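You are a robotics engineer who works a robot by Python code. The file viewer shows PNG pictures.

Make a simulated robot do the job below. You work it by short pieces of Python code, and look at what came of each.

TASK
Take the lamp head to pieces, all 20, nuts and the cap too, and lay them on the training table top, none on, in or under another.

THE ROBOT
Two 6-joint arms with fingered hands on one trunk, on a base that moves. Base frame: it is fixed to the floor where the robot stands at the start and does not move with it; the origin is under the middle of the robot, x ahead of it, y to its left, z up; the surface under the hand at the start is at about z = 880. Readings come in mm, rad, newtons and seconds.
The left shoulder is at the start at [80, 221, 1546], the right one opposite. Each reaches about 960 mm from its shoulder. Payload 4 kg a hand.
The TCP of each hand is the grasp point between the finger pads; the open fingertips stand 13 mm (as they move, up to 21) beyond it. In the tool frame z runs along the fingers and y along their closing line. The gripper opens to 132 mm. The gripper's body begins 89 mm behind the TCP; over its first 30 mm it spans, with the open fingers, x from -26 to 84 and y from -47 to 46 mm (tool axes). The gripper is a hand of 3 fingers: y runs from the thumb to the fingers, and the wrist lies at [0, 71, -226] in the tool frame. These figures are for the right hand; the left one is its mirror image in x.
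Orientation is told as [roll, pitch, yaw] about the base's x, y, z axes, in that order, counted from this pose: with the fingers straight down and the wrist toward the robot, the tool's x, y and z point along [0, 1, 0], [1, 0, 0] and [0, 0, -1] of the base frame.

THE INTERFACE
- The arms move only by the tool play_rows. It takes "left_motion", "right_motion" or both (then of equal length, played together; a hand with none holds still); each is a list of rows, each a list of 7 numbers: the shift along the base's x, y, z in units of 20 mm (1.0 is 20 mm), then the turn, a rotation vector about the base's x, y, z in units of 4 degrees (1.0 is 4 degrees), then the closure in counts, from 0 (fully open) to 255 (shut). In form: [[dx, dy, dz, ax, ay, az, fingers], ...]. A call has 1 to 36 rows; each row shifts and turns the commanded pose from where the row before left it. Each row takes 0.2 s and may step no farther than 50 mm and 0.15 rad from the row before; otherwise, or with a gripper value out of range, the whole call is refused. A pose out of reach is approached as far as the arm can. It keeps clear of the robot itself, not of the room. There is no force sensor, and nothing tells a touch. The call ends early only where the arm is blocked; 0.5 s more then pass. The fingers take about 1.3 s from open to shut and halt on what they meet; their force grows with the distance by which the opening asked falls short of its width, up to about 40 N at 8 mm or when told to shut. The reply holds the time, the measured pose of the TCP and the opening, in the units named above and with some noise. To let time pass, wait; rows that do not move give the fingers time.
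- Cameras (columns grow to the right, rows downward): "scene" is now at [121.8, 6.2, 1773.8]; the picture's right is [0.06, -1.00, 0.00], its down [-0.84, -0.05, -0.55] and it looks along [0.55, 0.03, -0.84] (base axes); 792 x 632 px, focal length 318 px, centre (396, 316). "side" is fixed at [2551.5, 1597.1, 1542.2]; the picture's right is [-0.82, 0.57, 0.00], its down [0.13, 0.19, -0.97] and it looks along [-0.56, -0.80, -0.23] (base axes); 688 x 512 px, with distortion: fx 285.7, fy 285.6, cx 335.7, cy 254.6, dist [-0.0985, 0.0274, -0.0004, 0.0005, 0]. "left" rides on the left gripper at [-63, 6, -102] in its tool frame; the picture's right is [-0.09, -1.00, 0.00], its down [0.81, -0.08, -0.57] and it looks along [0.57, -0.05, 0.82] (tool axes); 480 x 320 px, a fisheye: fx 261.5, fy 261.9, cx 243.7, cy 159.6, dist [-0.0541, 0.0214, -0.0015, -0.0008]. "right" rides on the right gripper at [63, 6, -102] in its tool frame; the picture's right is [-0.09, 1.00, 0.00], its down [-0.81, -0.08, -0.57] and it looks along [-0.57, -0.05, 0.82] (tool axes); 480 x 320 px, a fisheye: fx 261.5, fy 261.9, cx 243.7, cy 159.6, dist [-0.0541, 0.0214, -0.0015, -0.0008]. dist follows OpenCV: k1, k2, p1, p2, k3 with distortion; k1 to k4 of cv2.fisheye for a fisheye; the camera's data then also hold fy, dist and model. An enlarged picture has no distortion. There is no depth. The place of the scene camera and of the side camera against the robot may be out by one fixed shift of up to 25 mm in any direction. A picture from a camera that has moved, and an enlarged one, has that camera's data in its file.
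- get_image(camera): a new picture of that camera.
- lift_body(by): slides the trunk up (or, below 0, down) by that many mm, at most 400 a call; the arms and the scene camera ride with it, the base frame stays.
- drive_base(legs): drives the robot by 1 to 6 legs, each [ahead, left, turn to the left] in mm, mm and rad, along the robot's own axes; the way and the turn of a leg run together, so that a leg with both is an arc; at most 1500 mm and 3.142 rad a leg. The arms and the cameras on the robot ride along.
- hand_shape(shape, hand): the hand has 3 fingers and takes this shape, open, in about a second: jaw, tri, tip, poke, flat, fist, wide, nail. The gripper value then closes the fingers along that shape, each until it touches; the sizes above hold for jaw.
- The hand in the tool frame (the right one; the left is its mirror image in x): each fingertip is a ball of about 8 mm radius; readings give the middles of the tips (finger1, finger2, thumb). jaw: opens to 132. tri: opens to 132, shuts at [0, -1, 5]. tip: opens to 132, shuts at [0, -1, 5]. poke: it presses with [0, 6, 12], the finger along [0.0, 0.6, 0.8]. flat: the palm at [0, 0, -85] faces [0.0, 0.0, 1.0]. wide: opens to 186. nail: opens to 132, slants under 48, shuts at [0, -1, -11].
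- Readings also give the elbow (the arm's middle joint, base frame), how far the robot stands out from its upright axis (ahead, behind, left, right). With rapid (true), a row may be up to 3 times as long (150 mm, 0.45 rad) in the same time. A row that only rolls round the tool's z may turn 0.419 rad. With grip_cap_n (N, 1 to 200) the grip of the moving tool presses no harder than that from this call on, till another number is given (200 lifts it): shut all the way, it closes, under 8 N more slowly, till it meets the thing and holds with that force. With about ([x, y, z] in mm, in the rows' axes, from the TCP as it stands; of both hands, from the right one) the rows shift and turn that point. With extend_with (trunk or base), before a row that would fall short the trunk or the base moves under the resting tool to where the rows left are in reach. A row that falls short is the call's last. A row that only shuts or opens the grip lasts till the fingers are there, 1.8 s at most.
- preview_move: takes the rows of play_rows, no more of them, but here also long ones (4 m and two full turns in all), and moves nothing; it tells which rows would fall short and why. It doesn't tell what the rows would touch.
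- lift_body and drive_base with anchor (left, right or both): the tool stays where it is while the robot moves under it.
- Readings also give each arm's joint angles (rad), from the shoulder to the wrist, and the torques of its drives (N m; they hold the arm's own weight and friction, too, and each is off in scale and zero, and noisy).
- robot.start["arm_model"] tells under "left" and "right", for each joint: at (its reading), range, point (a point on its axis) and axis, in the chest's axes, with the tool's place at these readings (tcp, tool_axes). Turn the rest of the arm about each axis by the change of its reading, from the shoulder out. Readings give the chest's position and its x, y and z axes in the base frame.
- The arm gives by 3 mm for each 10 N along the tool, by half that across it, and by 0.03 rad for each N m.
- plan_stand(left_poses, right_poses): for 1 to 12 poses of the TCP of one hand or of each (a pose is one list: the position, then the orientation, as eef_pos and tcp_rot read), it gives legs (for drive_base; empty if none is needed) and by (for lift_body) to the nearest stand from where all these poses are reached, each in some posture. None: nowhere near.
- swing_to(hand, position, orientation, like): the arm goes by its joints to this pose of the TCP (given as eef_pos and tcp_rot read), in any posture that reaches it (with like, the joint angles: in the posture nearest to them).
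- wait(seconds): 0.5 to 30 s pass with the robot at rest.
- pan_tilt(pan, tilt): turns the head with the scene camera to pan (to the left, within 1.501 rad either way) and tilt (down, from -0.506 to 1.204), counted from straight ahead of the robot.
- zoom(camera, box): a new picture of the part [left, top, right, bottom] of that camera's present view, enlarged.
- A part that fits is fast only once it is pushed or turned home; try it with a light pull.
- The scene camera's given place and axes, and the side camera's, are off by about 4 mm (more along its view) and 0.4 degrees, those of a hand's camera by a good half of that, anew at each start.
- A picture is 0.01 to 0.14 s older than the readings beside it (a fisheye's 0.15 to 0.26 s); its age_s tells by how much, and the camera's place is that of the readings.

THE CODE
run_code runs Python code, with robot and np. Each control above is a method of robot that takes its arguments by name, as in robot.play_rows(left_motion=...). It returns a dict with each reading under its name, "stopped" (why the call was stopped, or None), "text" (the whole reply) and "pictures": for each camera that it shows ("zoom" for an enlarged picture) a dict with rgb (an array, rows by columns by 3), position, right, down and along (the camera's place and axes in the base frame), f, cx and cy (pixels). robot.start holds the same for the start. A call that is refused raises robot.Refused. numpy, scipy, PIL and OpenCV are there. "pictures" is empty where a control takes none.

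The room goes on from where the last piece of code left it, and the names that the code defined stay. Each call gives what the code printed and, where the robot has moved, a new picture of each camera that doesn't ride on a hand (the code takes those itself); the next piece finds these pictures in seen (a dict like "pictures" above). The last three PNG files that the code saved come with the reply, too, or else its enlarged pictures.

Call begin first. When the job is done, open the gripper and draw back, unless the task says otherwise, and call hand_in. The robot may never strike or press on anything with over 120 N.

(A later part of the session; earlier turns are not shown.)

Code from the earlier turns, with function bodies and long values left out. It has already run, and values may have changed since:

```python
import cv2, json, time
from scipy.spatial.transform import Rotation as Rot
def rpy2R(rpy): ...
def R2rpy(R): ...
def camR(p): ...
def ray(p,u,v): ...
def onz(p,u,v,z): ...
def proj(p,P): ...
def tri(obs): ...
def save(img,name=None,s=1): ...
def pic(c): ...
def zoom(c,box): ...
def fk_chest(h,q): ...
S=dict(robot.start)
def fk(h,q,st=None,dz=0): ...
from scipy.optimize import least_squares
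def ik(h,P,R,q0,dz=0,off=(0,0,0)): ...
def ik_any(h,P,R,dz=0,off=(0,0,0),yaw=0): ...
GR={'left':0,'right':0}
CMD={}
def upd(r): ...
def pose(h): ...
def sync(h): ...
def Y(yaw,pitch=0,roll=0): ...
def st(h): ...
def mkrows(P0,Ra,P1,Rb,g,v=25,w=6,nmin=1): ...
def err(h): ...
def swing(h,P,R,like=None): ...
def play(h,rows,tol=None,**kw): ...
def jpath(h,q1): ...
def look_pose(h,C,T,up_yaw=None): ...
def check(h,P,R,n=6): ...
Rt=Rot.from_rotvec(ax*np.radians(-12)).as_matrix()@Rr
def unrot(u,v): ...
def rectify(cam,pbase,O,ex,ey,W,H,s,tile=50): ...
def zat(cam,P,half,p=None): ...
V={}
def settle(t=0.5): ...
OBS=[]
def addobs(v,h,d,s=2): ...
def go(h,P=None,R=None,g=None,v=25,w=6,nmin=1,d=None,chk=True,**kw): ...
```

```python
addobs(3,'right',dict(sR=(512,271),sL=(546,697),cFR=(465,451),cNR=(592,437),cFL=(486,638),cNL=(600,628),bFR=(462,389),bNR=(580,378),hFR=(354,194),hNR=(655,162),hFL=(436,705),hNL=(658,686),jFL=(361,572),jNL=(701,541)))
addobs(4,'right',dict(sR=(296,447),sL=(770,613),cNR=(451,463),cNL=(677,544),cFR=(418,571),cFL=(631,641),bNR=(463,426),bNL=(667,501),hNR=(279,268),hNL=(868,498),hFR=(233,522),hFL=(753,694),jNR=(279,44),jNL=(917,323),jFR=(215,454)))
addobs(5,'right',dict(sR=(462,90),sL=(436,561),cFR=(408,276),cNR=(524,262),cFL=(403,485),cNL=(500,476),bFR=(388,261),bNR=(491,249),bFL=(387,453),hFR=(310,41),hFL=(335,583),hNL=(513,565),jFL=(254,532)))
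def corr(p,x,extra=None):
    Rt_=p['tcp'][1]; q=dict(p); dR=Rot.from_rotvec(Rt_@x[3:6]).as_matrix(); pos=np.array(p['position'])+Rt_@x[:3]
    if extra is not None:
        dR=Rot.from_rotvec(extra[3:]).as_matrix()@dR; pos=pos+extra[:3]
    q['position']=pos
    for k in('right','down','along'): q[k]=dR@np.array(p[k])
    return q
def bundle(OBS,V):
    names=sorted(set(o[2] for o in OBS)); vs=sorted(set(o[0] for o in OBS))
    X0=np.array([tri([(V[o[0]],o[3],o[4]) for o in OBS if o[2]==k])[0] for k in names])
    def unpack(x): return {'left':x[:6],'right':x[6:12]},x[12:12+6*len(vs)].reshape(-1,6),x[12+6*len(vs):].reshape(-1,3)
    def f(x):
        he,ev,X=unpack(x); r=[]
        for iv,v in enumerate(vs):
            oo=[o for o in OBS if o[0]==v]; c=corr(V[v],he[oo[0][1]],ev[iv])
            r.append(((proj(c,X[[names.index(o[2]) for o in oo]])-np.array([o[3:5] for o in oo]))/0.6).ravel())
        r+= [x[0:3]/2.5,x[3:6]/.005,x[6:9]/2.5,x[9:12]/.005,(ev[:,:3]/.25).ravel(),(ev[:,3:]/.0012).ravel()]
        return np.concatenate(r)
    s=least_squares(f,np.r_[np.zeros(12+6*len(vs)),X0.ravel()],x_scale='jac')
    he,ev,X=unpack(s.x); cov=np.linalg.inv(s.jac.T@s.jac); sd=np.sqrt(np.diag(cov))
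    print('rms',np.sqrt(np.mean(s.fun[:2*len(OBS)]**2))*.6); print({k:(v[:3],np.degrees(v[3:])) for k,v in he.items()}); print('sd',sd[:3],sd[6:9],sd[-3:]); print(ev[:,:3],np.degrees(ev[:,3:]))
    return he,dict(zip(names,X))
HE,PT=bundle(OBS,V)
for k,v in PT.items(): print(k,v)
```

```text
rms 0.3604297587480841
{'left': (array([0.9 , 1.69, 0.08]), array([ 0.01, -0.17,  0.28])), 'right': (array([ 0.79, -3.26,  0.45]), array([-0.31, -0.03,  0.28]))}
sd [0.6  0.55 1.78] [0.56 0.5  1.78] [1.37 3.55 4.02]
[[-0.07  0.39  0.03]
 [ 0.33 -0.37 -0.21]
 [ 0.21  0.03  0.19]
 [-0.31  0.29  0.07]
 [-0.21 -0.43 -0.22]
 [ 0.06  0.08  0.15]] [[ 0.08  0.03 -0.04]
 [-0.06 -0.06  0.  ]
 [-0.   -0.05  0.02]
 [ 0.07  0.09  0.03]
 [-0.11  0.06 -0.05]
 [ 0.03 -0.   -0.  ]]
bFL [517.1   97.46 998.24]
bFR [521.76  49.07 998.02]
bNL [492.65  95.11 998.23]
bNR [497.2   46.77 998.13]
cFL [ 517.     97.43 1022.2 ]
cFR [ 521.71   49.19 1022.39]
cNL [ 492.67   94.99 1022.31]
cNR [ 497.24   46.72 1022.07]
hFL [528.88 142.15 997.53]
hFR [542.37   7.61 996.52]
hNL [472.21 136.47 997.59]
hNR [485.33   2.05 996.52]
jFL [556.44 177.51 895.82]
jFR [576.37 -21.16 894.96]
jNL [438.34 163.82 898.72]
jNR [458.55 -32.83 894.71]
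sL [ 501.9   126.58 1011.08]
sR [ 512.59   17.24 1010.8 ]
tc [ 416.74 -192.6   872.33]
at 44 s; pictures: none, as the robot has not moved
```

```python
go('right',[540,-200,1130],Y(160))
C0=np.array([507.2,72.0]); TH=5.6
def L(a,b,z):
    "a: across (to far side), b: along (to left)"
    t=np.radians(TH); return np.array([C0[0]+a*np.cos(t)-b*np.sin(t),C0[1]+a*np.sin(t)+b*np.cos(t),z])
def toL(P):
    t=np.radians(TH); d=np.array(P)[:2]-C0; return np.array([d[0]*np.cos(t)+d[1]*np.sin(t),-d[0]*np.sin(t)+d[1]*np.cos(t),P[2]])
def cpic(h):
    p=pic(h); p['tcp']=pose(h); return corr(p,HE[h])
def cz(h,P,half):
    return corr(zat(h,P,half),HE[h])
def tips(h):
    P,R=pose(h); return P+np.array(S[h+'_fingertips'])@R.T
def overlay(p,pts=(),balls=(),s=2,lines=()):
    im=cv2.resize(np.ascontiguousarray(p['rgb']),None,fx=s,fy=s,interpolation=cv2.INTER_CUBIC)
    f=lambda P:((proj(p,P)+.5)*s-.5)
    for P in pts:
        u,v=f(P)[0]; cv2.drawMarker(im,(int(round(u)),int(round(v))),(255,0,0),cv2.MARKER_CROSS,12,1)
    for P in balls:
        d=P-p['position']; d/=np.linalg.norm(d); a=np.cross(d,[1,0.3,0]);a/=np.linalg.norm(a);b=np.cross(d,a)
        t=np.linspace(0,2*np.pi,40)[:,None]; q=f(P+8*(np.cos(t)*a+np.sin(t)*b)); cv2.polylines(im,[np.round(q).astype(np.int32)],True,(0,255,0),1)
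    for Ls in lines:
        cv2.polylines(im,[np.round(f(np.array(Ls))).astype(np.int32)],False,(255,255,0),1)
    return im
def grip(h,g,n=1,**kw):
    r=play(h,[[0,0,0,0,0,0,g]]*n,**kw); return S[h+'_width']
def shape(h,s):
    upd(robot.hand_shape(shape=s,hand=h)); GR[h]=0
ims=[]
for sh in ['jaw','tri','tip','nail']:
    shape('left',sh)
    for g in [0,100,160,190,220,255]:
        grip('left',g); 
        if g==190:
            settle(); z=cz('left',pose('left')[0]+[0,0,15],110); ims.append(overlay(z,balls=tips('left'),s=1))
        print(sh,g,S['left_width'],S['left_fingertips'])
save(np.vstack([np.hstack(ims[:2]),np.hstack(ims[2:])]),s=1.3)
```

```text
jaw 0 131.9 [[-11.8, 73.7, 5.6], [11.7, 74.4, 5.3], [-0.6, -74.7, 4.1]]
jaw 100 79.9 [[-12.3, 47.8, 6.0], [11.6, 48.3, 5.7], [-0.4, -49.3, 3.6]]
jaw 160 49.3 [[-12.1, 32.0, 5.2], [11.6, 32.7, 4.9], [0.0, -33.5, 3.9]]
jaw 190 33.3 [[-12.1, 23.4, 4.4], [12.5, 23.6, 5.1], [0.1, -24.6, 4.1]]
jaw 220 17.3 [[-11.8, 15.4, 4.9], [11.8, 14.2, 5.5], [0.2, -15.6, 2.8]]
jaw 255 0.0 [[-11.9, 0.1, 3.0], [11.2, 0.2, 2.2], [0.8, -0.2, -0.3]]
tri 0 131.8 [[-11.9, 74.6, 4.9], [11.4, 75.4, 4.8], [-0.3, -75.0, 4.7]]
tri 100 81.1 [[-12.2, 47.8, 6.6], [12.7, 47.6, 6.0], [-0.1, -48.7, 4.5]]
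tri 160 49.4 [[-11.9, 32.8, 4.7], [11.9, 33.2, 5.1], [-0.1, -34.8, 4.0]]
tri 190 31.7 [[-11.6, 25.1, 4.8], [12.5, 25.2, 5.2], [0.4, -25.0, 4.6]]
tri 220 17.5 [[-11.8, 15.9, 5.7], [12.8, 16.6, 4.3], [-0.3, -15.2, 3.0]]
tri 255 0.1 [[-11.7, -7.0, -3.0], [11.7, -7.1, -2.2], [0.6, 9.9, -4.8]]
tip 0 131.1 [[-11.8, 74.6, 5.7], [12.1, 74.4, 4.5], [0.1, -75.2, 4.2]]
tip 100 80.6 [[-11.5, 46.0, 6.4], [11.9, 47.9, 6.0], [0.4, -48.7, 3.1]]
tip 160 46.7 [[-12.4, 32.3, 4.7], [12.1, 31.9, 4.8], [0.2, -33.2, 4.0]]
tip 190 33.8 [[-12.5, 25.4, 4.9], [12.5, 24.7, 4.5], [0.3, -26.5, 4.6]]
tip 220 17.1 [[-11.5, 16.2, 4.2], [12.5, 16.3, 5.4], [0.0, -17.4, 4.0]]
tip 255 0.0 [[-12.1, 3.2, 4.4], [12.2, 2.8, 3.9], [-0.5, -0.5, 0.0]]
nail 0 131.8 [[-11.6, 73.2, 4.8], [11.6, 72.7, 5.2], [0.0, -73.9, 5.0]]
nail 100 80.7 [[-12.2, 47.6, 5.2], [12.6, 47.5, 5.4], [0.1, -48.7, 4.5]]
nail 160 49.5 [[-11.1, 31.7, -9.9], [12.3, 32.2, -10.4], [-0.2, -32.8, -10.7]]
nail 190 33.6 [[-12.3, 24.2, -10.2], [11.9, 24.1, -10.6], [-0.6, -25.4, -12.0]]
nail 220 17.7 [[-12.1, 17.0, -11.2], [10.6, 17.3, -11.4], [-0.3, -18.2, -11.4]]
nail 255 0.1 [[-12.2, 1.2, -14.7], [11.3, 0.5, -15.3], [0.6, 1.3, -17.9]]
at 82 s; pictures: scene, side, v18.png
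```

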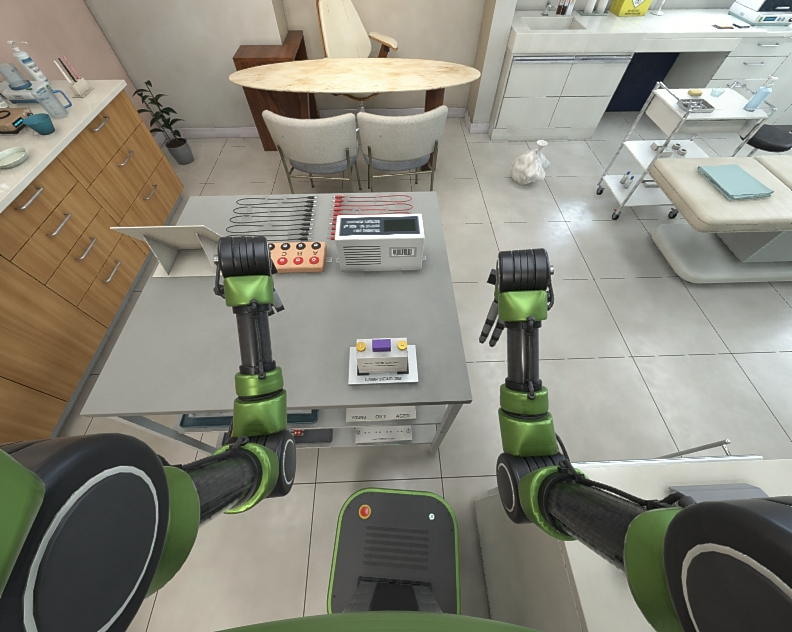

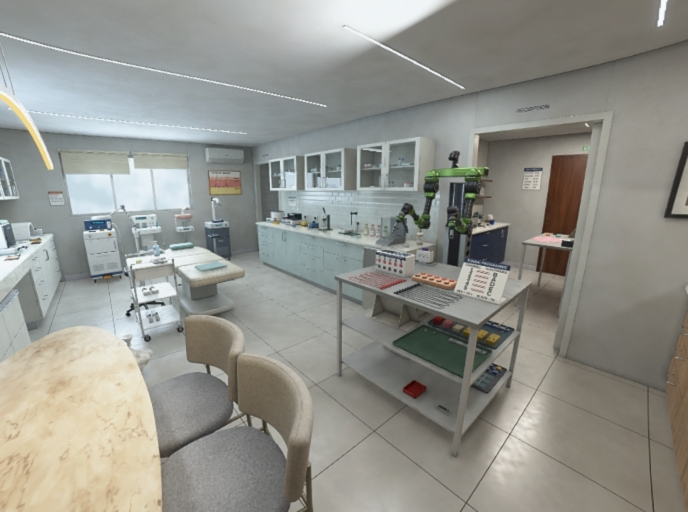

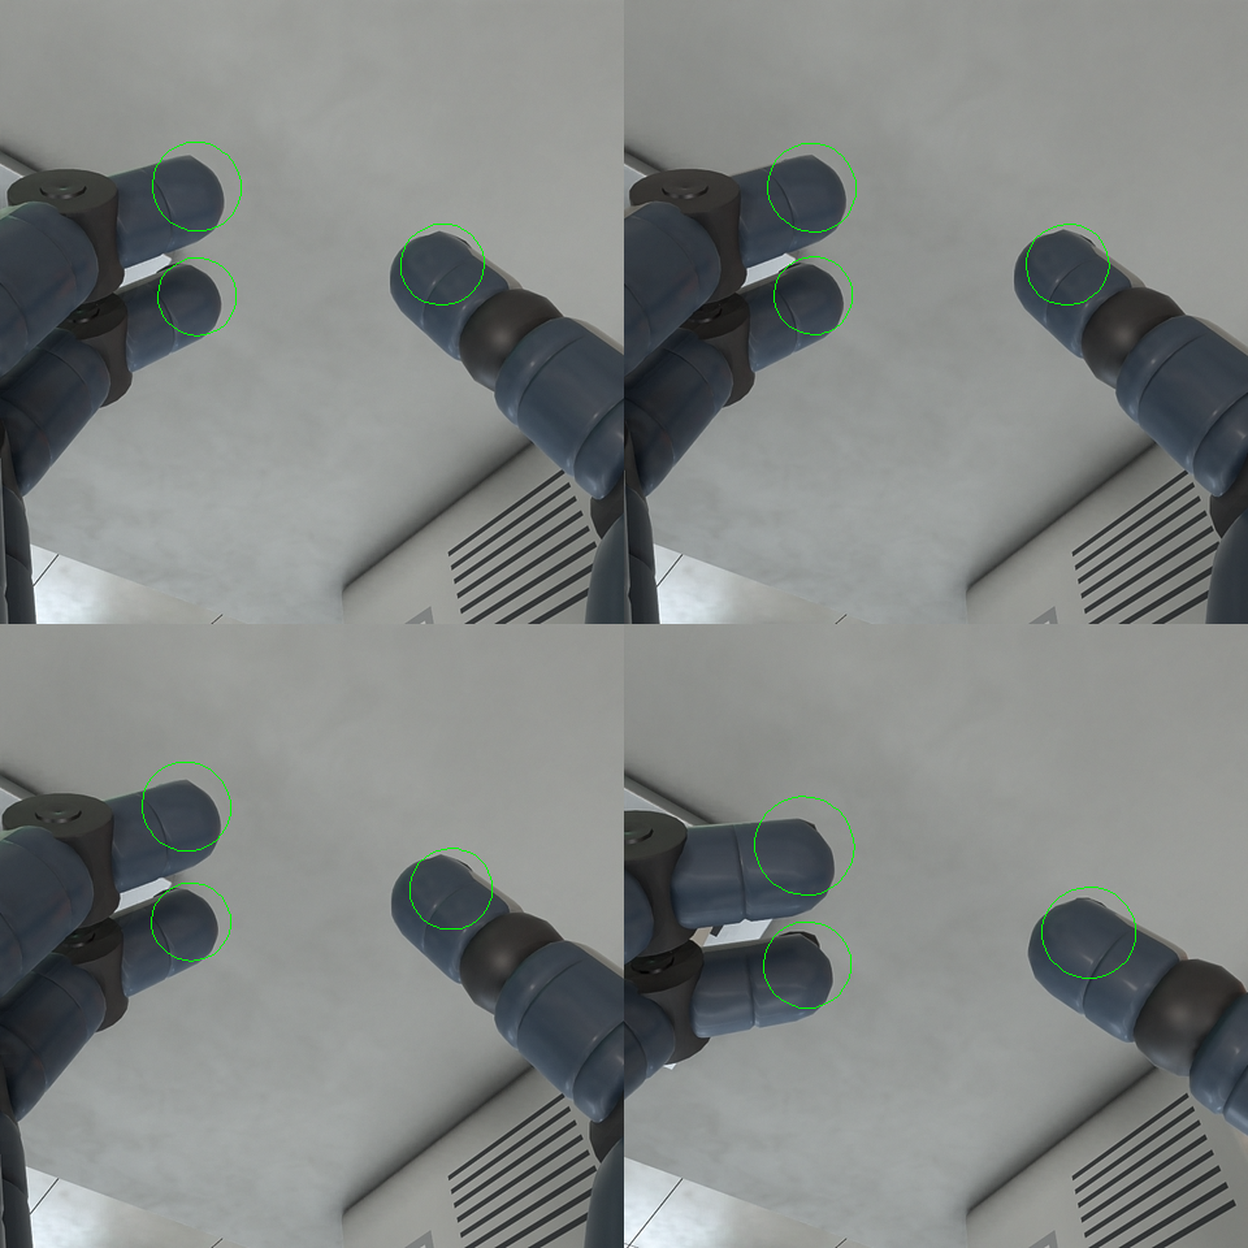

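```python
shape('left','jaw')
ims=[];FV=[]
for g in [0,110,200]:
    grip('left',g); T=[]
    for i in range(4):
        settle(); T.append(S['left_fingertips'])
        if g==0:
            p=pic('left'); P,R=pose('left'); print(P,(p['position']-P)@R,p['position'])
    T=np.mean(T,0); P,R=pose('left'); W=P+T@R.T; print(T)
    for w in [(W[0]+W[1])/2,W[2]]:
        z=zat('left',w,50); FV.append((z,W)); ims.append(overlay(z,balls=W,s=1))
save(np.vstack([np.hstack(ims[0::2]),np.hstack(ims[1::2])]))
```

```text
[ 530.7  331.1 1129.4] [ -62.24    7.57 -103.88] [ 489.   377.2 1233.6]
[ 530.7  331.1 1129.4] [ -62.24    7.57 -103.88] [ 489.   377.2 1233.6]
[ 530.7  331.1 1129.4] [ -62.24    7.57 -103.88] [ 489.   377.2 1233.6]
[ 530.7  331.1 1129.4] [ -62.24    7.57 -103.88] [ 489.   377.2 1233.6]
[[-11.8  74.5   5.2]
 [ 12.9  73.9   4.7]
 [ -0.2 -75.9   4. ]]
[[-12.2  45.2   5. ]
 [ 11.9  45.    5.3]
 [  0.  -46.2   4.6]]
[[-12.5  21.9   4.7]
 [ 12.8  21.9   5.1]
 [ -0.3 -23.1   4.4]]
at 95 s; pictures: scene, side, v19.png
```

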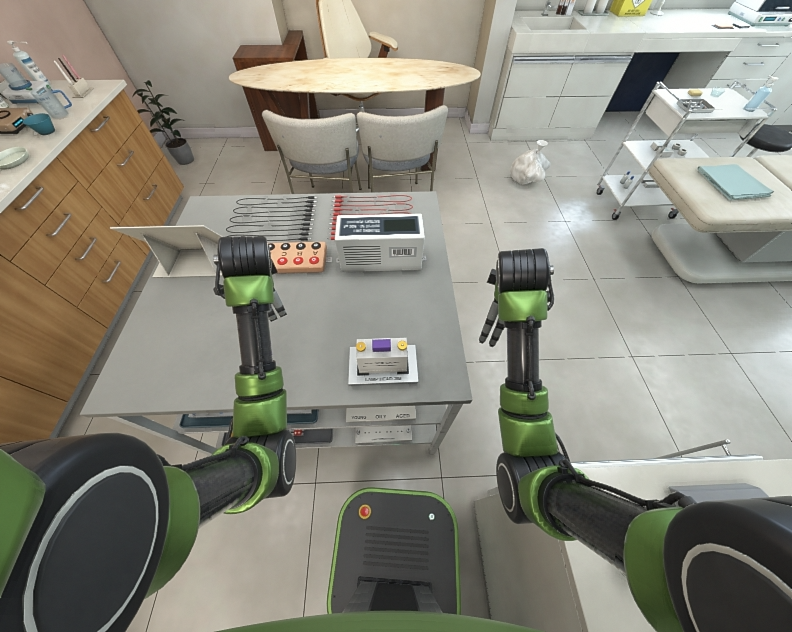

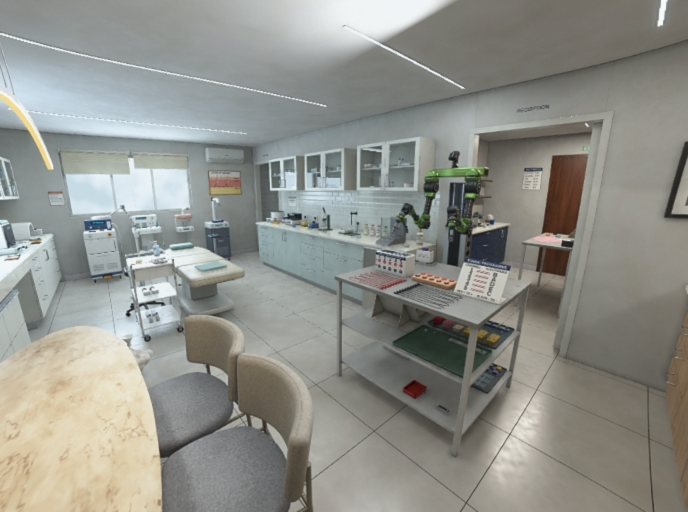

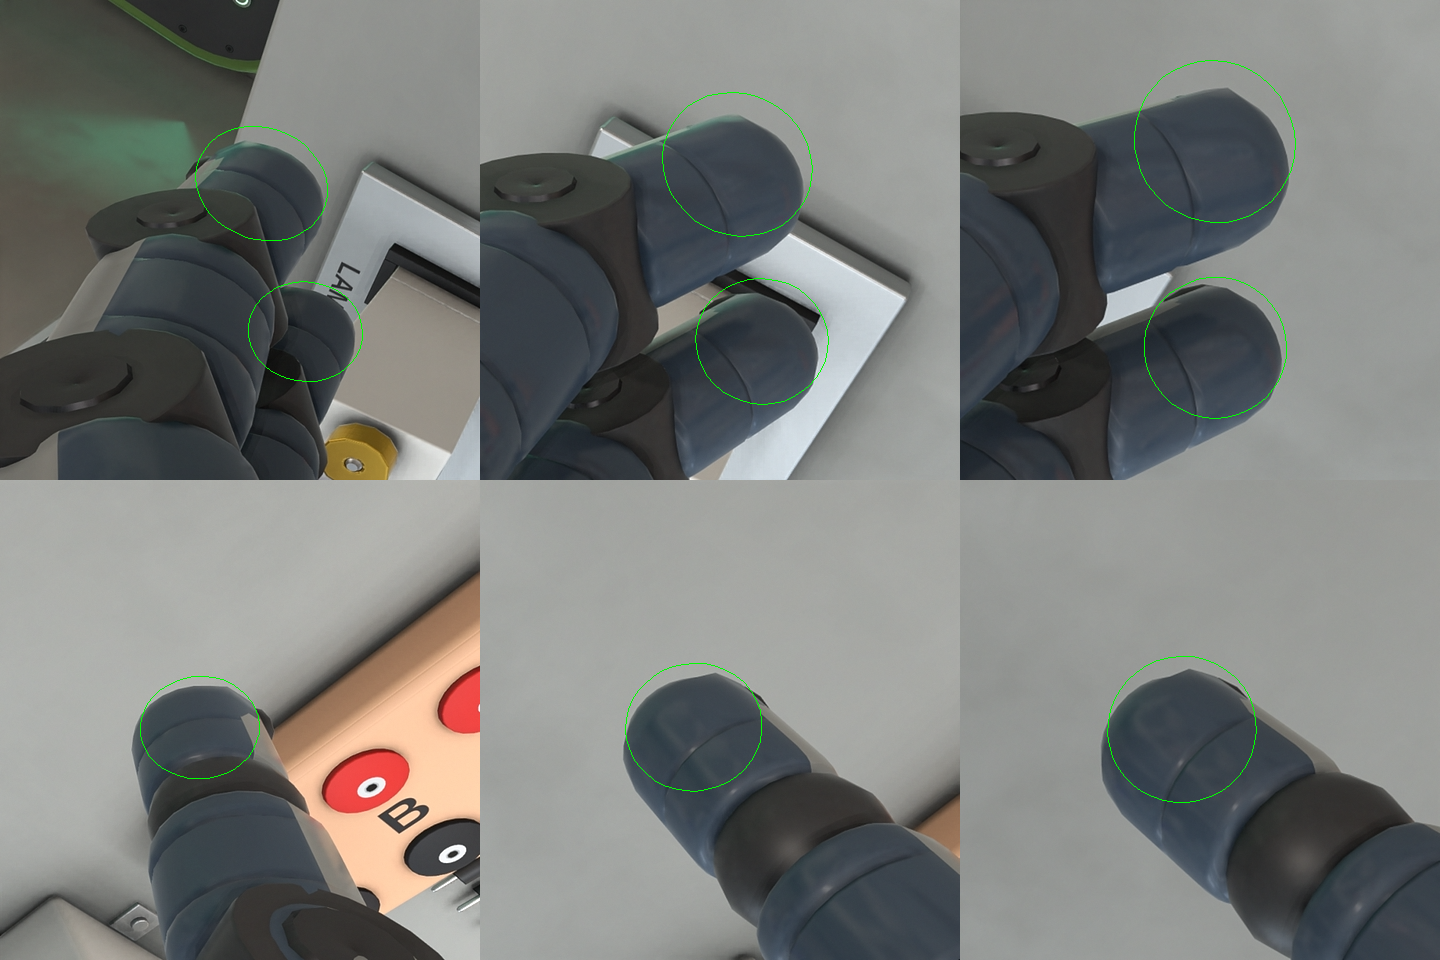

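```python
for k in V:
    P,R=V[k]['tcp']; print(k,(V[k]['position']-P)@R)
for z,W in FV[::2]:
    P,R=z['tcp']; print(P,(z['position']-P)@R, z['position'])
for i in range(6):
    go('left',d=[0,0,3 if i%2==0 else -3]); settle(); p=pic('left'); P,R=pose('left'); print(err('left'),(p['position']-P)@R,(p['position']-CMD['left'][0])@CMD['left'][1], (camR(p).T@R)[2]*100)
```

```text
0 [ -62.33    7.32 -103.49]
1 [ -64.94    5.97 -103.81]
2 [ -63.42    6.29 -103.8 ]
3 [  63.86    5.88 -102.35]
4 [  63.56    6.07 -102.9 ]
5 [  62.79    6.22 -102.33]
[ 530.7  331.1 1129.4] [ -62.24    7.57 -103.88] [ 489.   377.2 1233.6]
[ 530.7  331.1 1129.4] [ -62.24    7.57 -103.88] [ 489.   377.2 1233.6]
[ 530.7  331.1 1129.4] [ -62.24    7.57 -103.88] [ 489.   377.2 1233.6]
(array([1. , 0.7, 0.3]), array([0.17, 0.26, 0.33])) [ -63.96    5.5  -103.27] [ -63.41    4.43 -103.9 ] [57.22 -5.13 81.85]
(array([1.1, 0.2, 1.3]), array([0.17, 0.26, 0.33])) [ -62.08    5.97 -102.98] [ -61.07    5.1  -104.6 ] [57.15 -5.18 81.9 ]
(array([2.4, 0.3, 0.5]), array([0.17, 0.26, 0.33])) [ -63.3     7.68 -104.17] [ -61.61    5.69 -105.  ] [57.35 -5.41 81.74]
(array([ 0.2, -0.1,  1.3]), array([0.14, 0.31, 0.33])) [ -63.19    5.04 -102.57] [ -62.45    4.98 -104.2 ] [57.28 -5.2  81.81]
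(array([ 1.6, -0.1,  0.1]), array([0.17, 0.26, 0.33])) [ -63.44    6.48 -104.67] [ -61.88    5.38 -105.1 ] [57.2  -5.32 81.84]
(array([ 0.5, -0.1,  0. ]), array([0.17, 0.26, 0.33])) [ -63.89    5.91 -102.97] [ -62.97    5.72 -103.3 ] [57.26 -5.25 81.81]
at 101 s; pictures: scene, side
```

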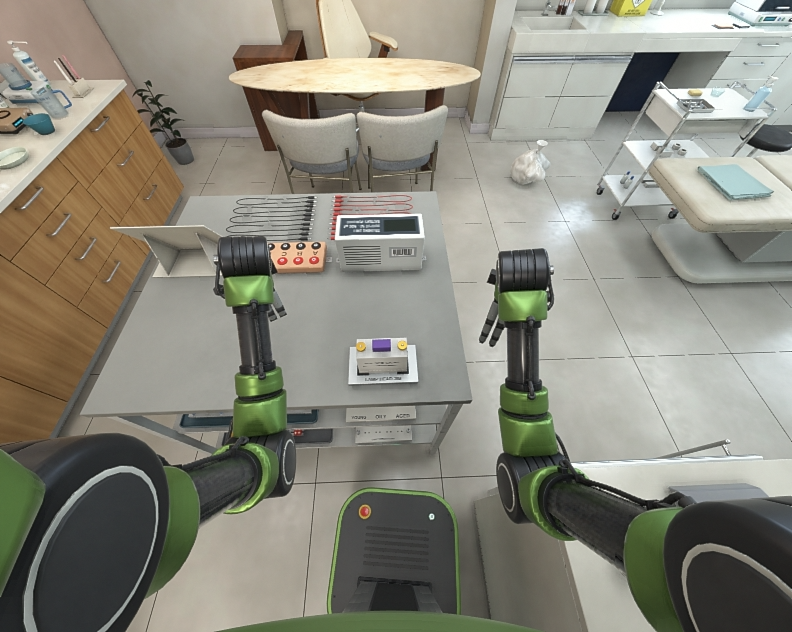

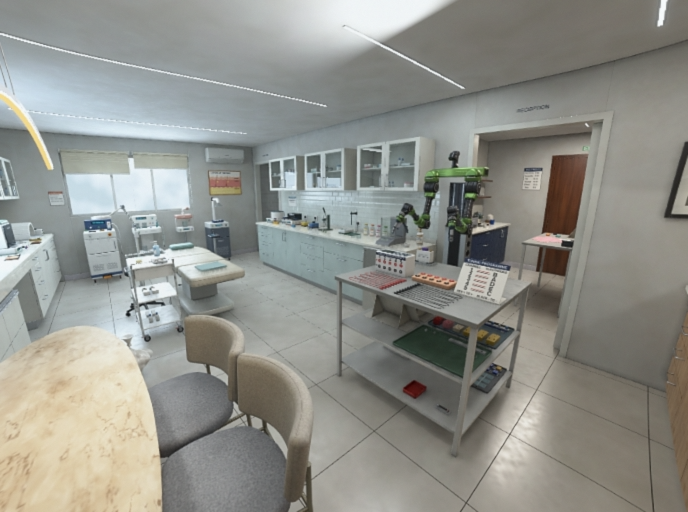

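```python
HE['left']=np.r_[0.6,1.3,0.3,HE['left'][3:]]
def W2g(w): return float(np.clip(255*(1-w/132.),0,255))
def tiltY(yaw,t):
    R=Y(yaw); return Rot.from_rotvec(R[:,1]*np.radians(t)).as_matrix()@R
OBSR=(np.array([490,-100,985.]),tiltY(160,-33))
print(OBSR[1][:,2],check('right',*OBSR))
go('right',[490,-130,1060],OBSR[1]); go('right',*OBSR)
YL=TH-180
grip('left',W2g(50))
go('left',L(0,0,1075),Y(YL)); settle(); print(err('left'))
def box(a0,a1,b0,b1,z): return [L(a0,b0,z),L(a0,b1,z),L(a1,b1,z),L(a1,b0,z),L(a0,b0,z)]
z=cz('left',L(0,0,1022),100); save(overlay(z,balls=tips('left'),lines=[box(-12.3,12.3,-24.3,24.3,1022.2)]))
def obs(P=None,half=90,s=2,rot=2):
    z=cz('right',L(0,0,960) if P is None else P,half); save(np.rot90(z['rgb'],rot),s=s); return z
z=obs(L(0,0,980),110)
```

```text
[ 0.19  0.51 -0.84] (True, array([-0.1 , -0.21,  0.  ,  1.9 ,  0.13, -0.83, -2.52]))
(array([-0.3, -1.2,  0.8]), array([0.16, 0.13, 0.28]))
at 108 s; pictures: scene, side, v20.png, v21.png
```

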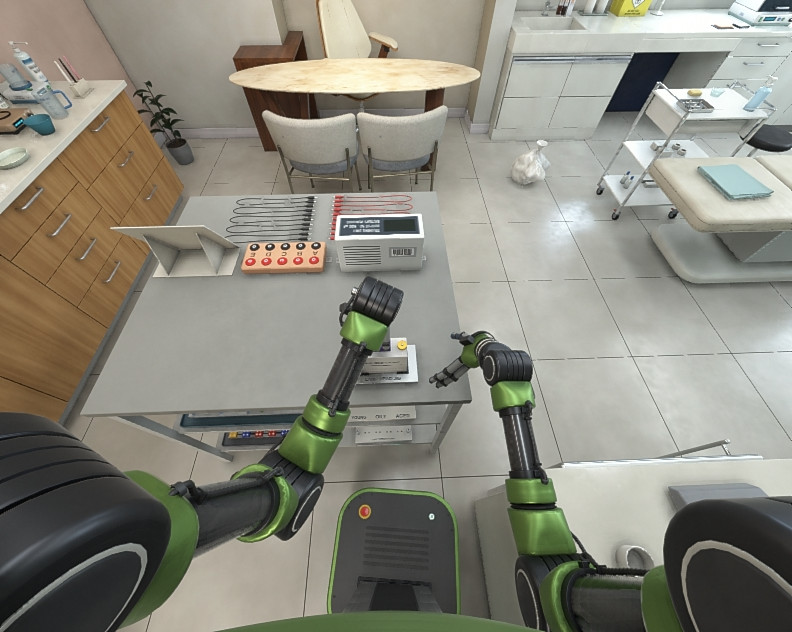

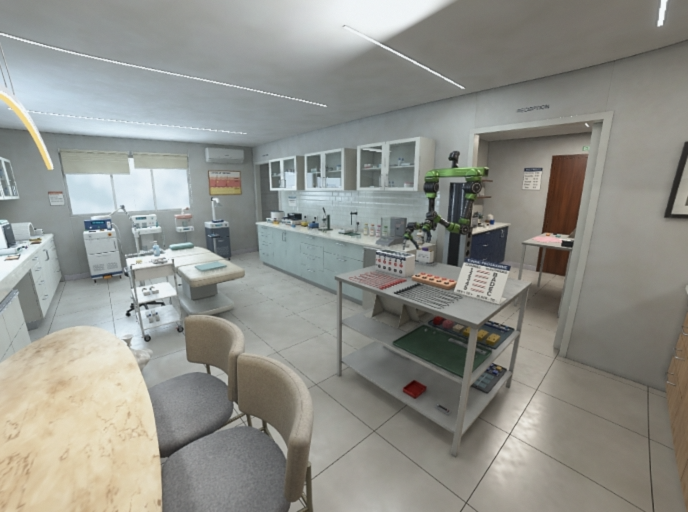

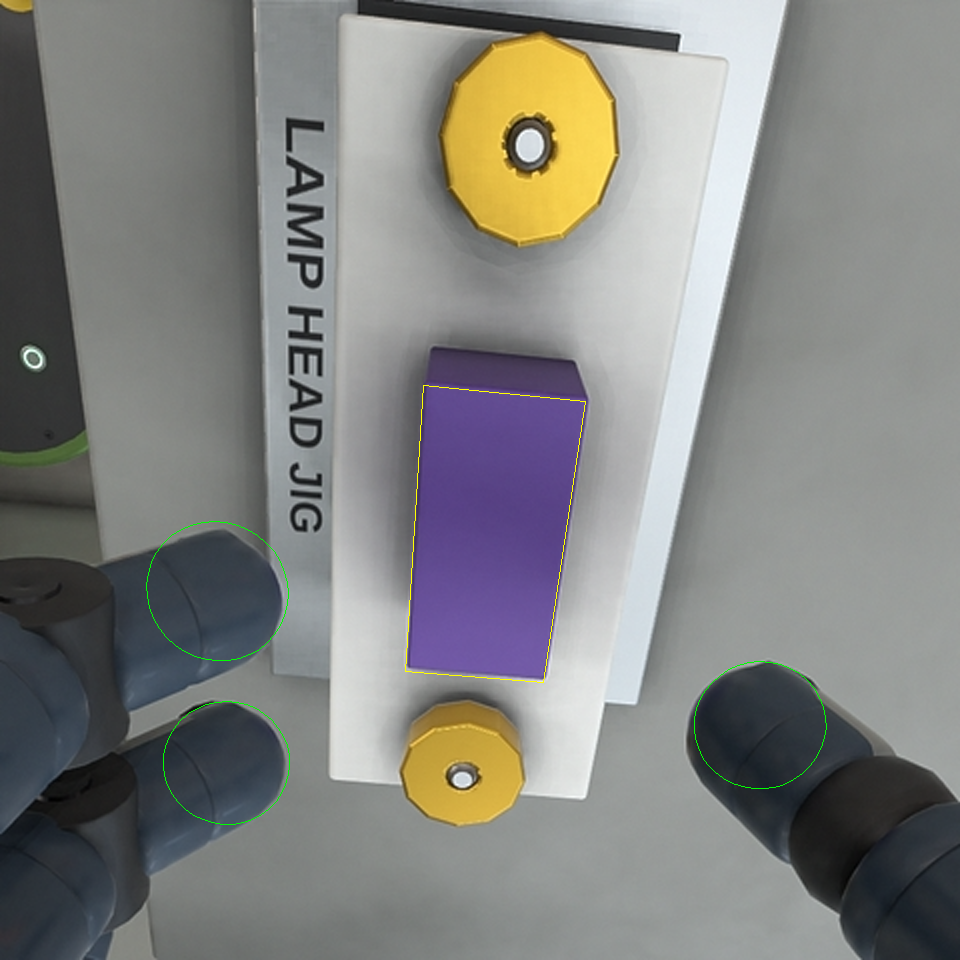

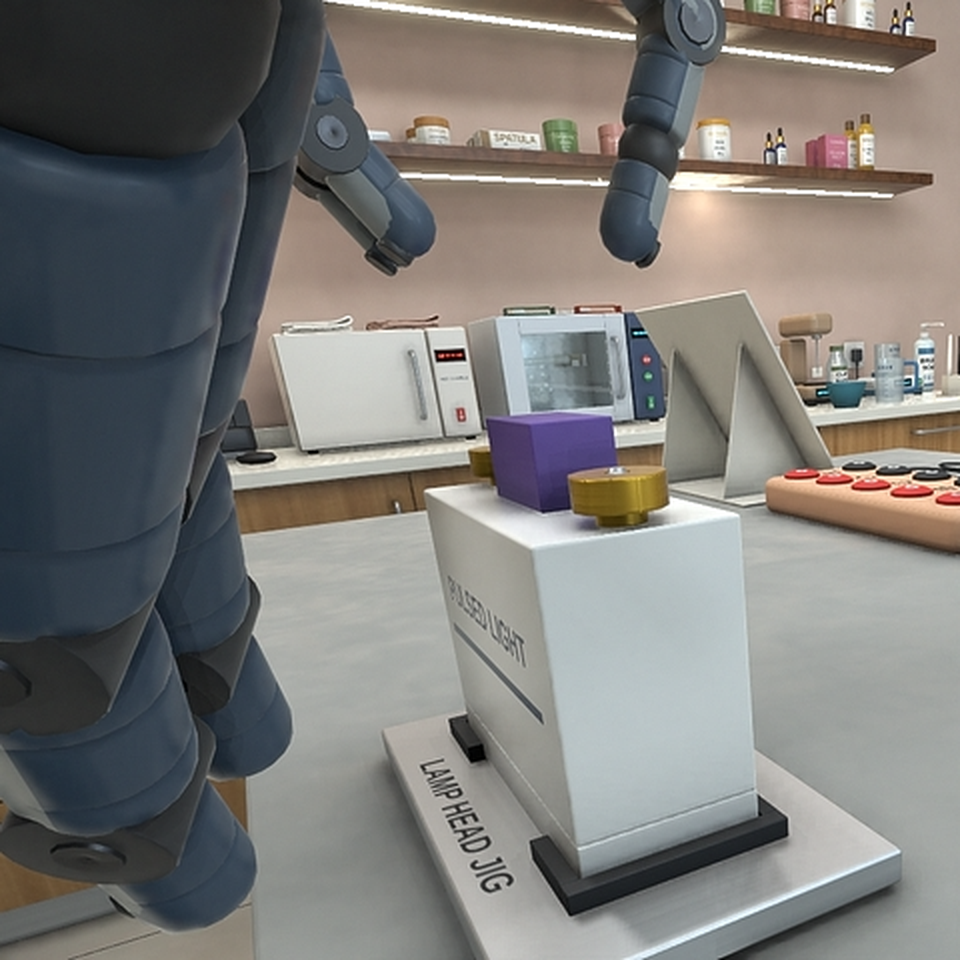

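```python
go('left',L(0,0,1018),v=10); print(err('left'))
grip('left',255,grip_cap_n=15); print(S['left_width'],S['left_fingertips'],err('left'))
z=obs(L(0,0,980),110)
T0=np.array(S['left_joint torques'])
for i in range(3):
    go('left',d=[0,0,2],v=1); print(err('left')[0],S['left_width'],np.array(S['left_joint torques'])-T0)
z=obs(L(0,0,980),110)
```

```text
(array([ 0.9, -0.4,  0.4]), array([0.16, 0.13, 0.39]))
21.4 [[-11.4, 17.6, 5.1], [11.8, 17.3, 4.5], [0.1, -19.0, 2.5]] (array([ 1. , -0.3, -0.1]), array([0.16, 0.13, 0.28]))
[ 1.3 -2.  -0.2] 21.4 [-1.15 -0.08 -0.32 -0.5  -0.09 -0.01  0.11]
[ 1.4 -0.9 -0.9] 21.4 [-0.62 -0.15 -0.43 -0.62 -0.11 -0.06  0.11]
[ 0.3 -0.8  0.5] 21.4 [-0.44 -0.33  0.01 -0.16 -0.08 -0.01  0.02]
at 114 s; pictures: scene, side, v22.png, v23.png
```

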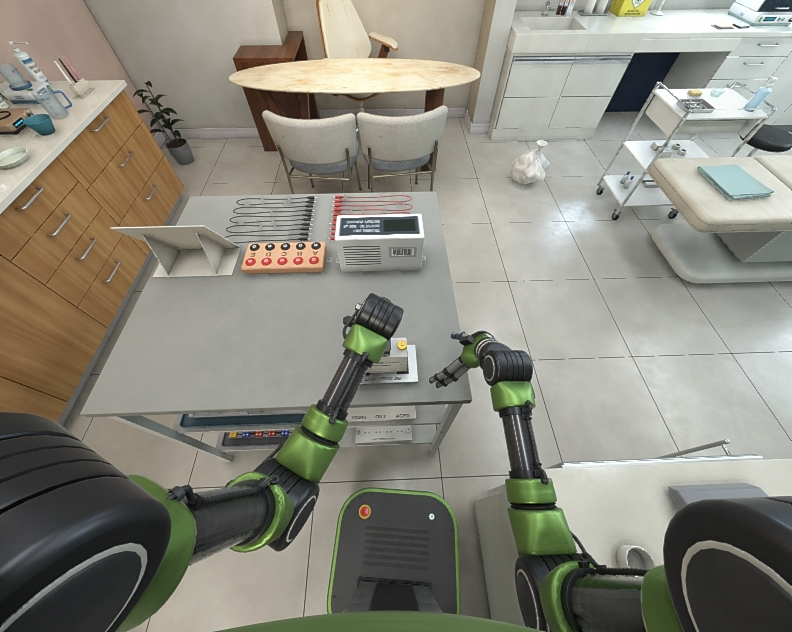

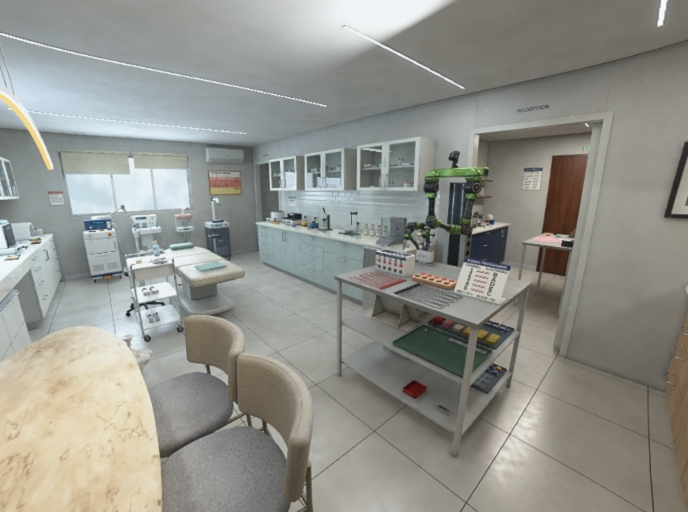

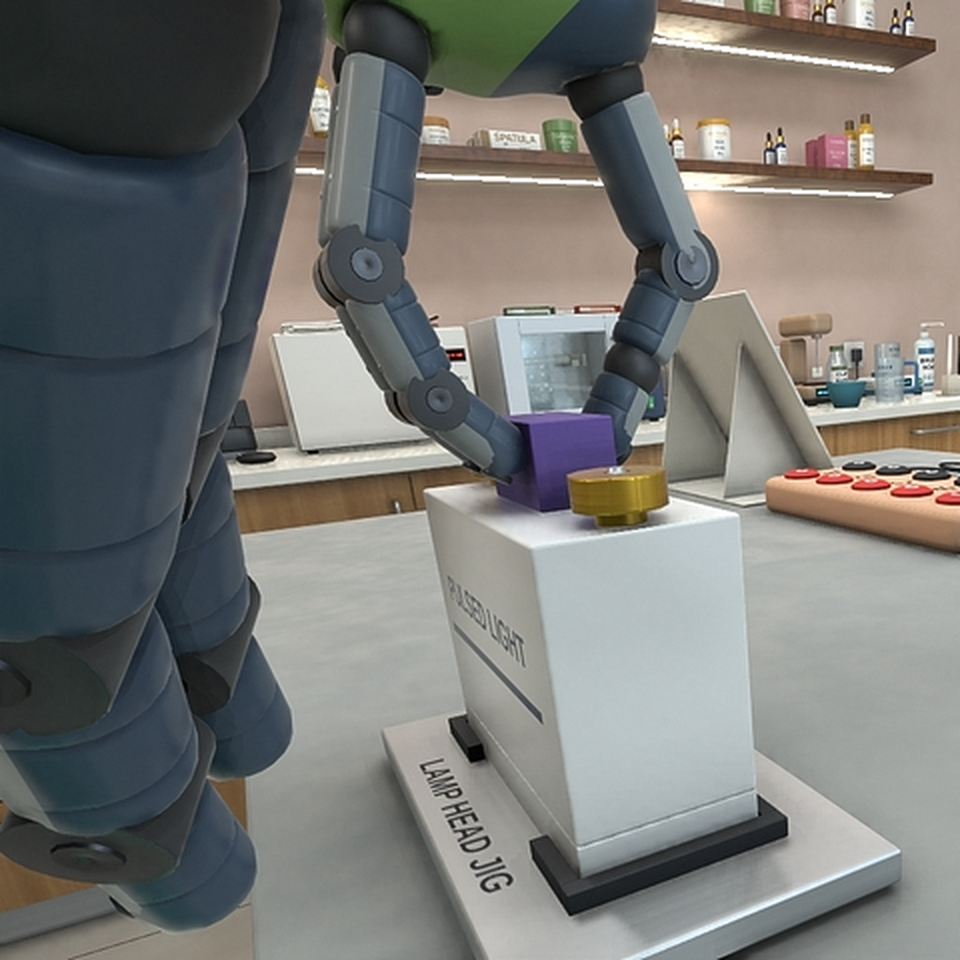

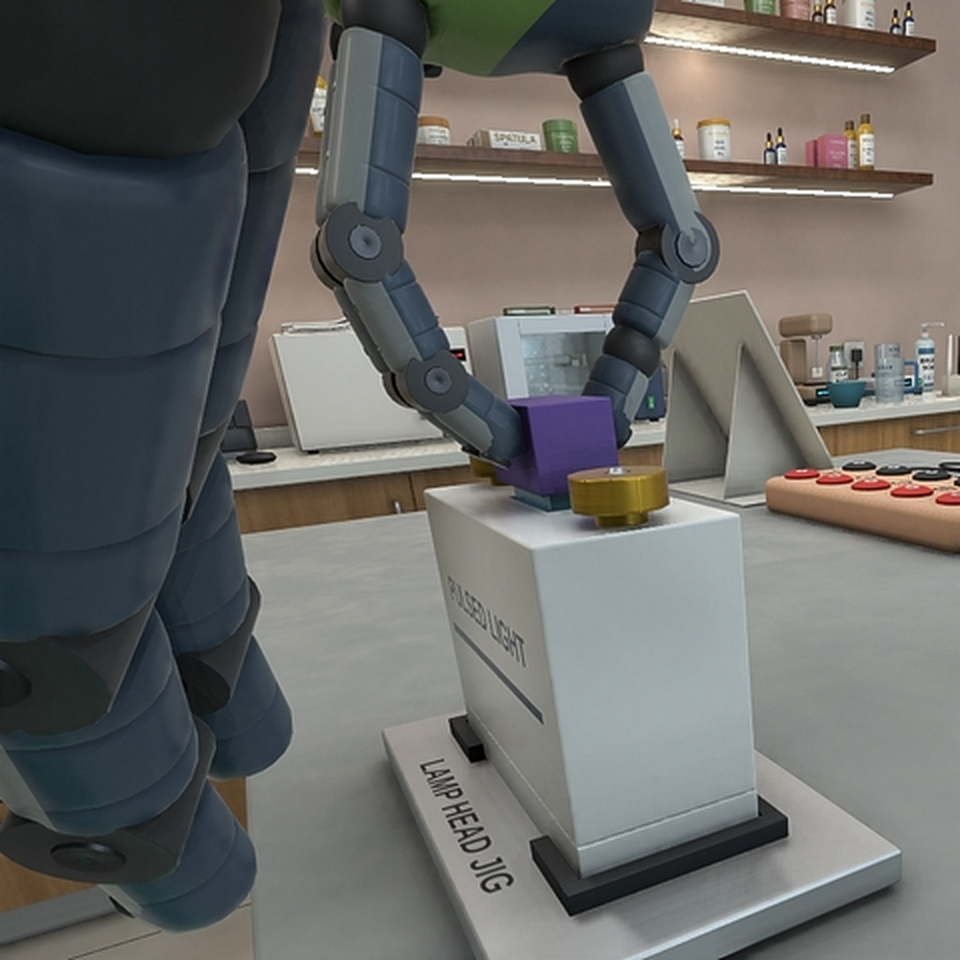

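```python
go('left',d=[0,0,12],v=2); z=obs(L(0,0,1010),60,s=1)
go('left',d=[0,0,30],v=5); z=obs(L(0,0,1000),110); st('left')
```

```text
left pos [ 507.    71.3 1065.7] rpy [  -0.17   -0.11 -174.12] w 21.1 q [-0.42  0.07  0.    1.96 -0.33 -1.42 -2.68] t 117.0
at 117 s; pictures: scene, side, v24.png, v25.png
```

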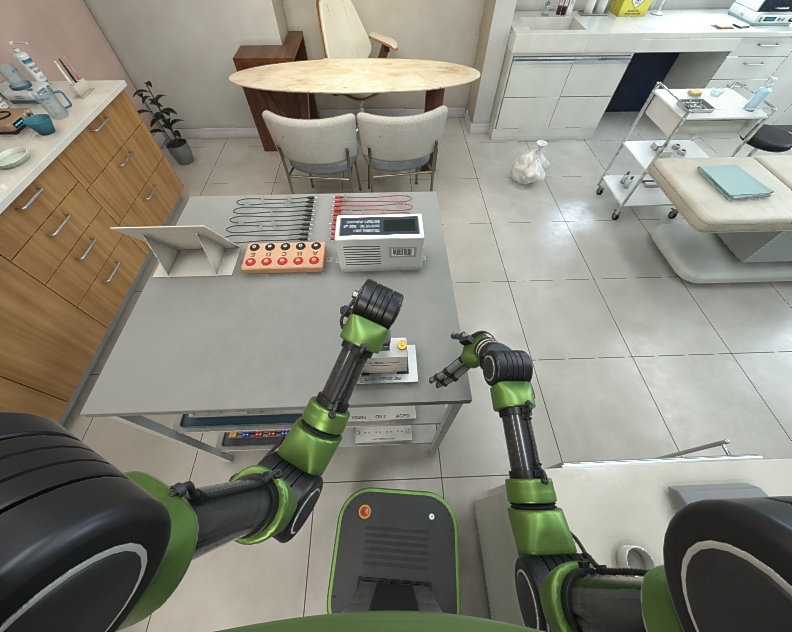

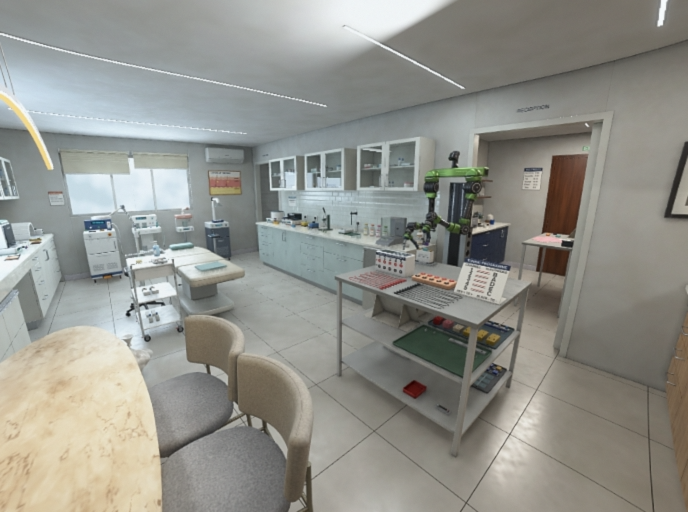

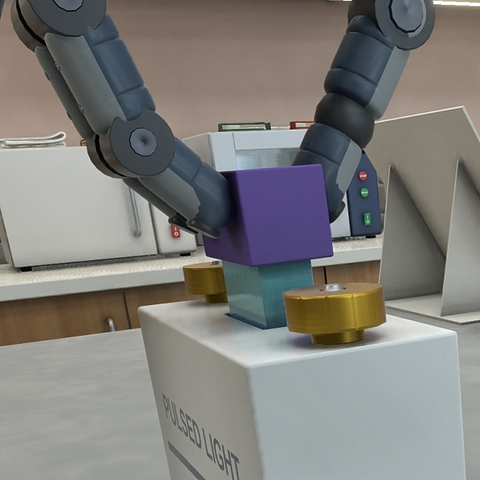

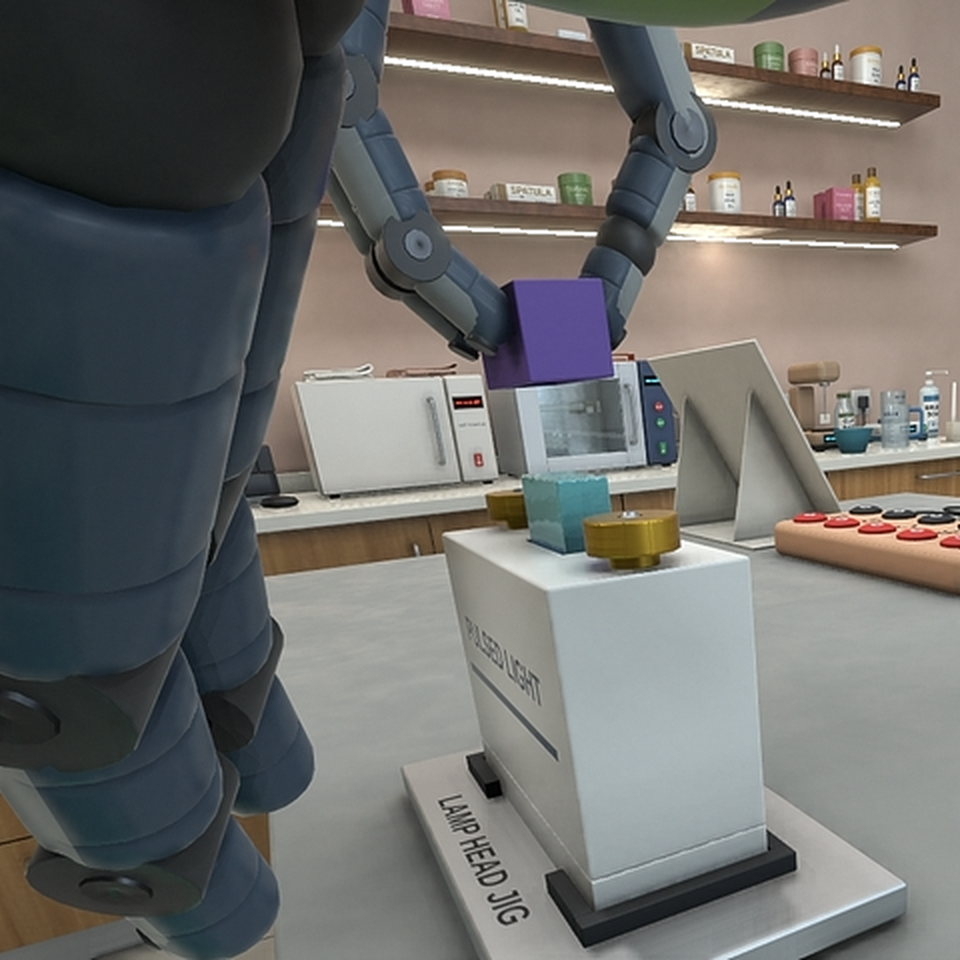

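```python
def yaws(h,P,rng=range(-200,-80,10)):
    out=[];q=np.array(S[h+'_joint angles'])
    for y in rng:
        qq,e=ik(h,np.array(P,float),Y(y),q)
        if e<1e-3 and qq[3]>0.25 and abs(qq[6])<2.95 and abs(qq[5])<1.97: out.append(y)
    return (min(out),max(out)) if out else None
for x in [760,700,640,580,520,460]:
    print(x,[(y,yaws('left',[x,y,900])) for y in [650,550,450,350,250,150,50]])
for uv in [(339,270),(424,270),(243,274),(325,272),(152,277),(233,277),(82,415),(471,403)]: print(uv,onz(seen['scene'],*uv,882))
```

```text
760 [(650, None), (550, None), (450, None), (350, None), (250, None), (150, None), (50, None)]
700 [(650, None), (550, None), (450, None), (350, (-160, -130)), (250, (-170, -130)), (150, (-180, -140)), (50, (-190, -170))]
640 [(650, None), (550, (-140, -140)), (450, (-150, -90)), (350, (-160, -90)), (250, (-170, -90)), (150, (-180, -90)), (50, (-190, -120))]
580 [(650, None), (550, (-140, -90)), (450, (-140, -90)), (350, (-150, -90)), (250, (-160, -90)), (150, (-180, -90)), (50, (-190, -90))]
520 [(650, (-120, -90)), (550, (-130, -90)), (450, (-140, -90)), (350, (-150, -90)), (250, (-160, -90)), (150, (-180, -90)), (50, (-190, -90))]
460 [(650, (-200, -90)), (550, (-130, -90)), (450, (-140, -90)), (350, (-150, -90)), (250, (-160, -90)), (150, (-180, -90)), (50, (-190, -90))]
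(339, 270) [891.97 266.26 882.  ]
(424, 270) [911.84 -48.38 882.  ]
(243, 274) [850.43 615.35 882.  ]
(325, 272) [879.02 316.27 882.  ]
(152, 277) [815.38 942.39 882.  ]
(233, 277) [834.04 647.1  882.  ]
(82, 415) [316.9  894.59 882.  ]
(471, 403) [ 419.59 -189.31  882.  ]
at 117 s; pictures: none, as the robot has not moved
```

```python
go('left',[560,250,1066],Y(-155)); go('left',[680,350,960],Y(-148))
go('left',[680,350,910],v=10); settle(); T0=np.array(S['left_joint torques']); print(T0)
for zz_ in range(908,898,-1):
    go('left',[680,350,zz_]); dT=np.array(S['left_joint torques'])-T0; print(zz_,err('left')[0],dT,S['left_width'],np.array(S['left_fingertips'])[:,2])
    if dT[1]<-2.5: break
z=cz('left',pose('left')[0]-[0,0,10],100); save(z,s=2)
```

```text
[-0.45 19.15  0.24  6.63 -0.23  0.45 -0.03]
908 [-0.7 -0.5  1.2] [ 0.13  0.63  0.17 -0.93 -0.04  0.11  0.04] 21.3 [5.1 4.5 4. ]
907 [-0.6 -0.9  0.6] [-0.32  0.84 -0.01 -1.08 -0.02  0.07  0.04] 20.8 [5.1 4.5 4. ]
906 [ 0.2 -0.5  1. ] [ 0.04  0.91 -0.09 -0.56 -0.04  0.11  0.04] 20.8 [5.1 4.5 4. ]
905 [ 0.4 -0.4  2. ] [ 0.81  1.03 -0.41 -0.78 -0.02  0.09 -0.02] 20.8 [5.1 4.5 4. ]
904 [ 0.8 -0.1  0. ] [ 0.24  0.78 -0.16 -0.49 -0.08  0.09  0.  ] 20.8 [5.1 4.5 4. ]
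903 [ 0.1 -1.7  0.2] [-0.4   1.2  -0.13 -0.63 -0.07  0.11  0.04] 20.8 [5.1 4.5 4. ]
902 [ 0.8 -1.1  0.6] [ 0.53 -1.07 -0.27 -0.81  0.03 -0.13 -0.05] 20.8 [5.1 4.5 4. ]
901 [ 0.8 -1.   1.4] [ 0.61 -0.11 -0.13 -1.18  0.03  0.03  0.02] 20.8 [5.1 4.5 4. ]
900 [ 0.9 -0.9  2.2] [ 0.13 -1.23 -0.28 -2.25 -0.02  0.08  0.1 ] 20.9 [5.1 4.5 4. ]
899 [ 1.1 -1.4  3. ] [ 0.01 -2.32 -0.02 -2.68  0.06  0.05  0.07] 20.9 [5.1 4.5 4. ]
at 128 s; pictures: scene, side, v26.png
```

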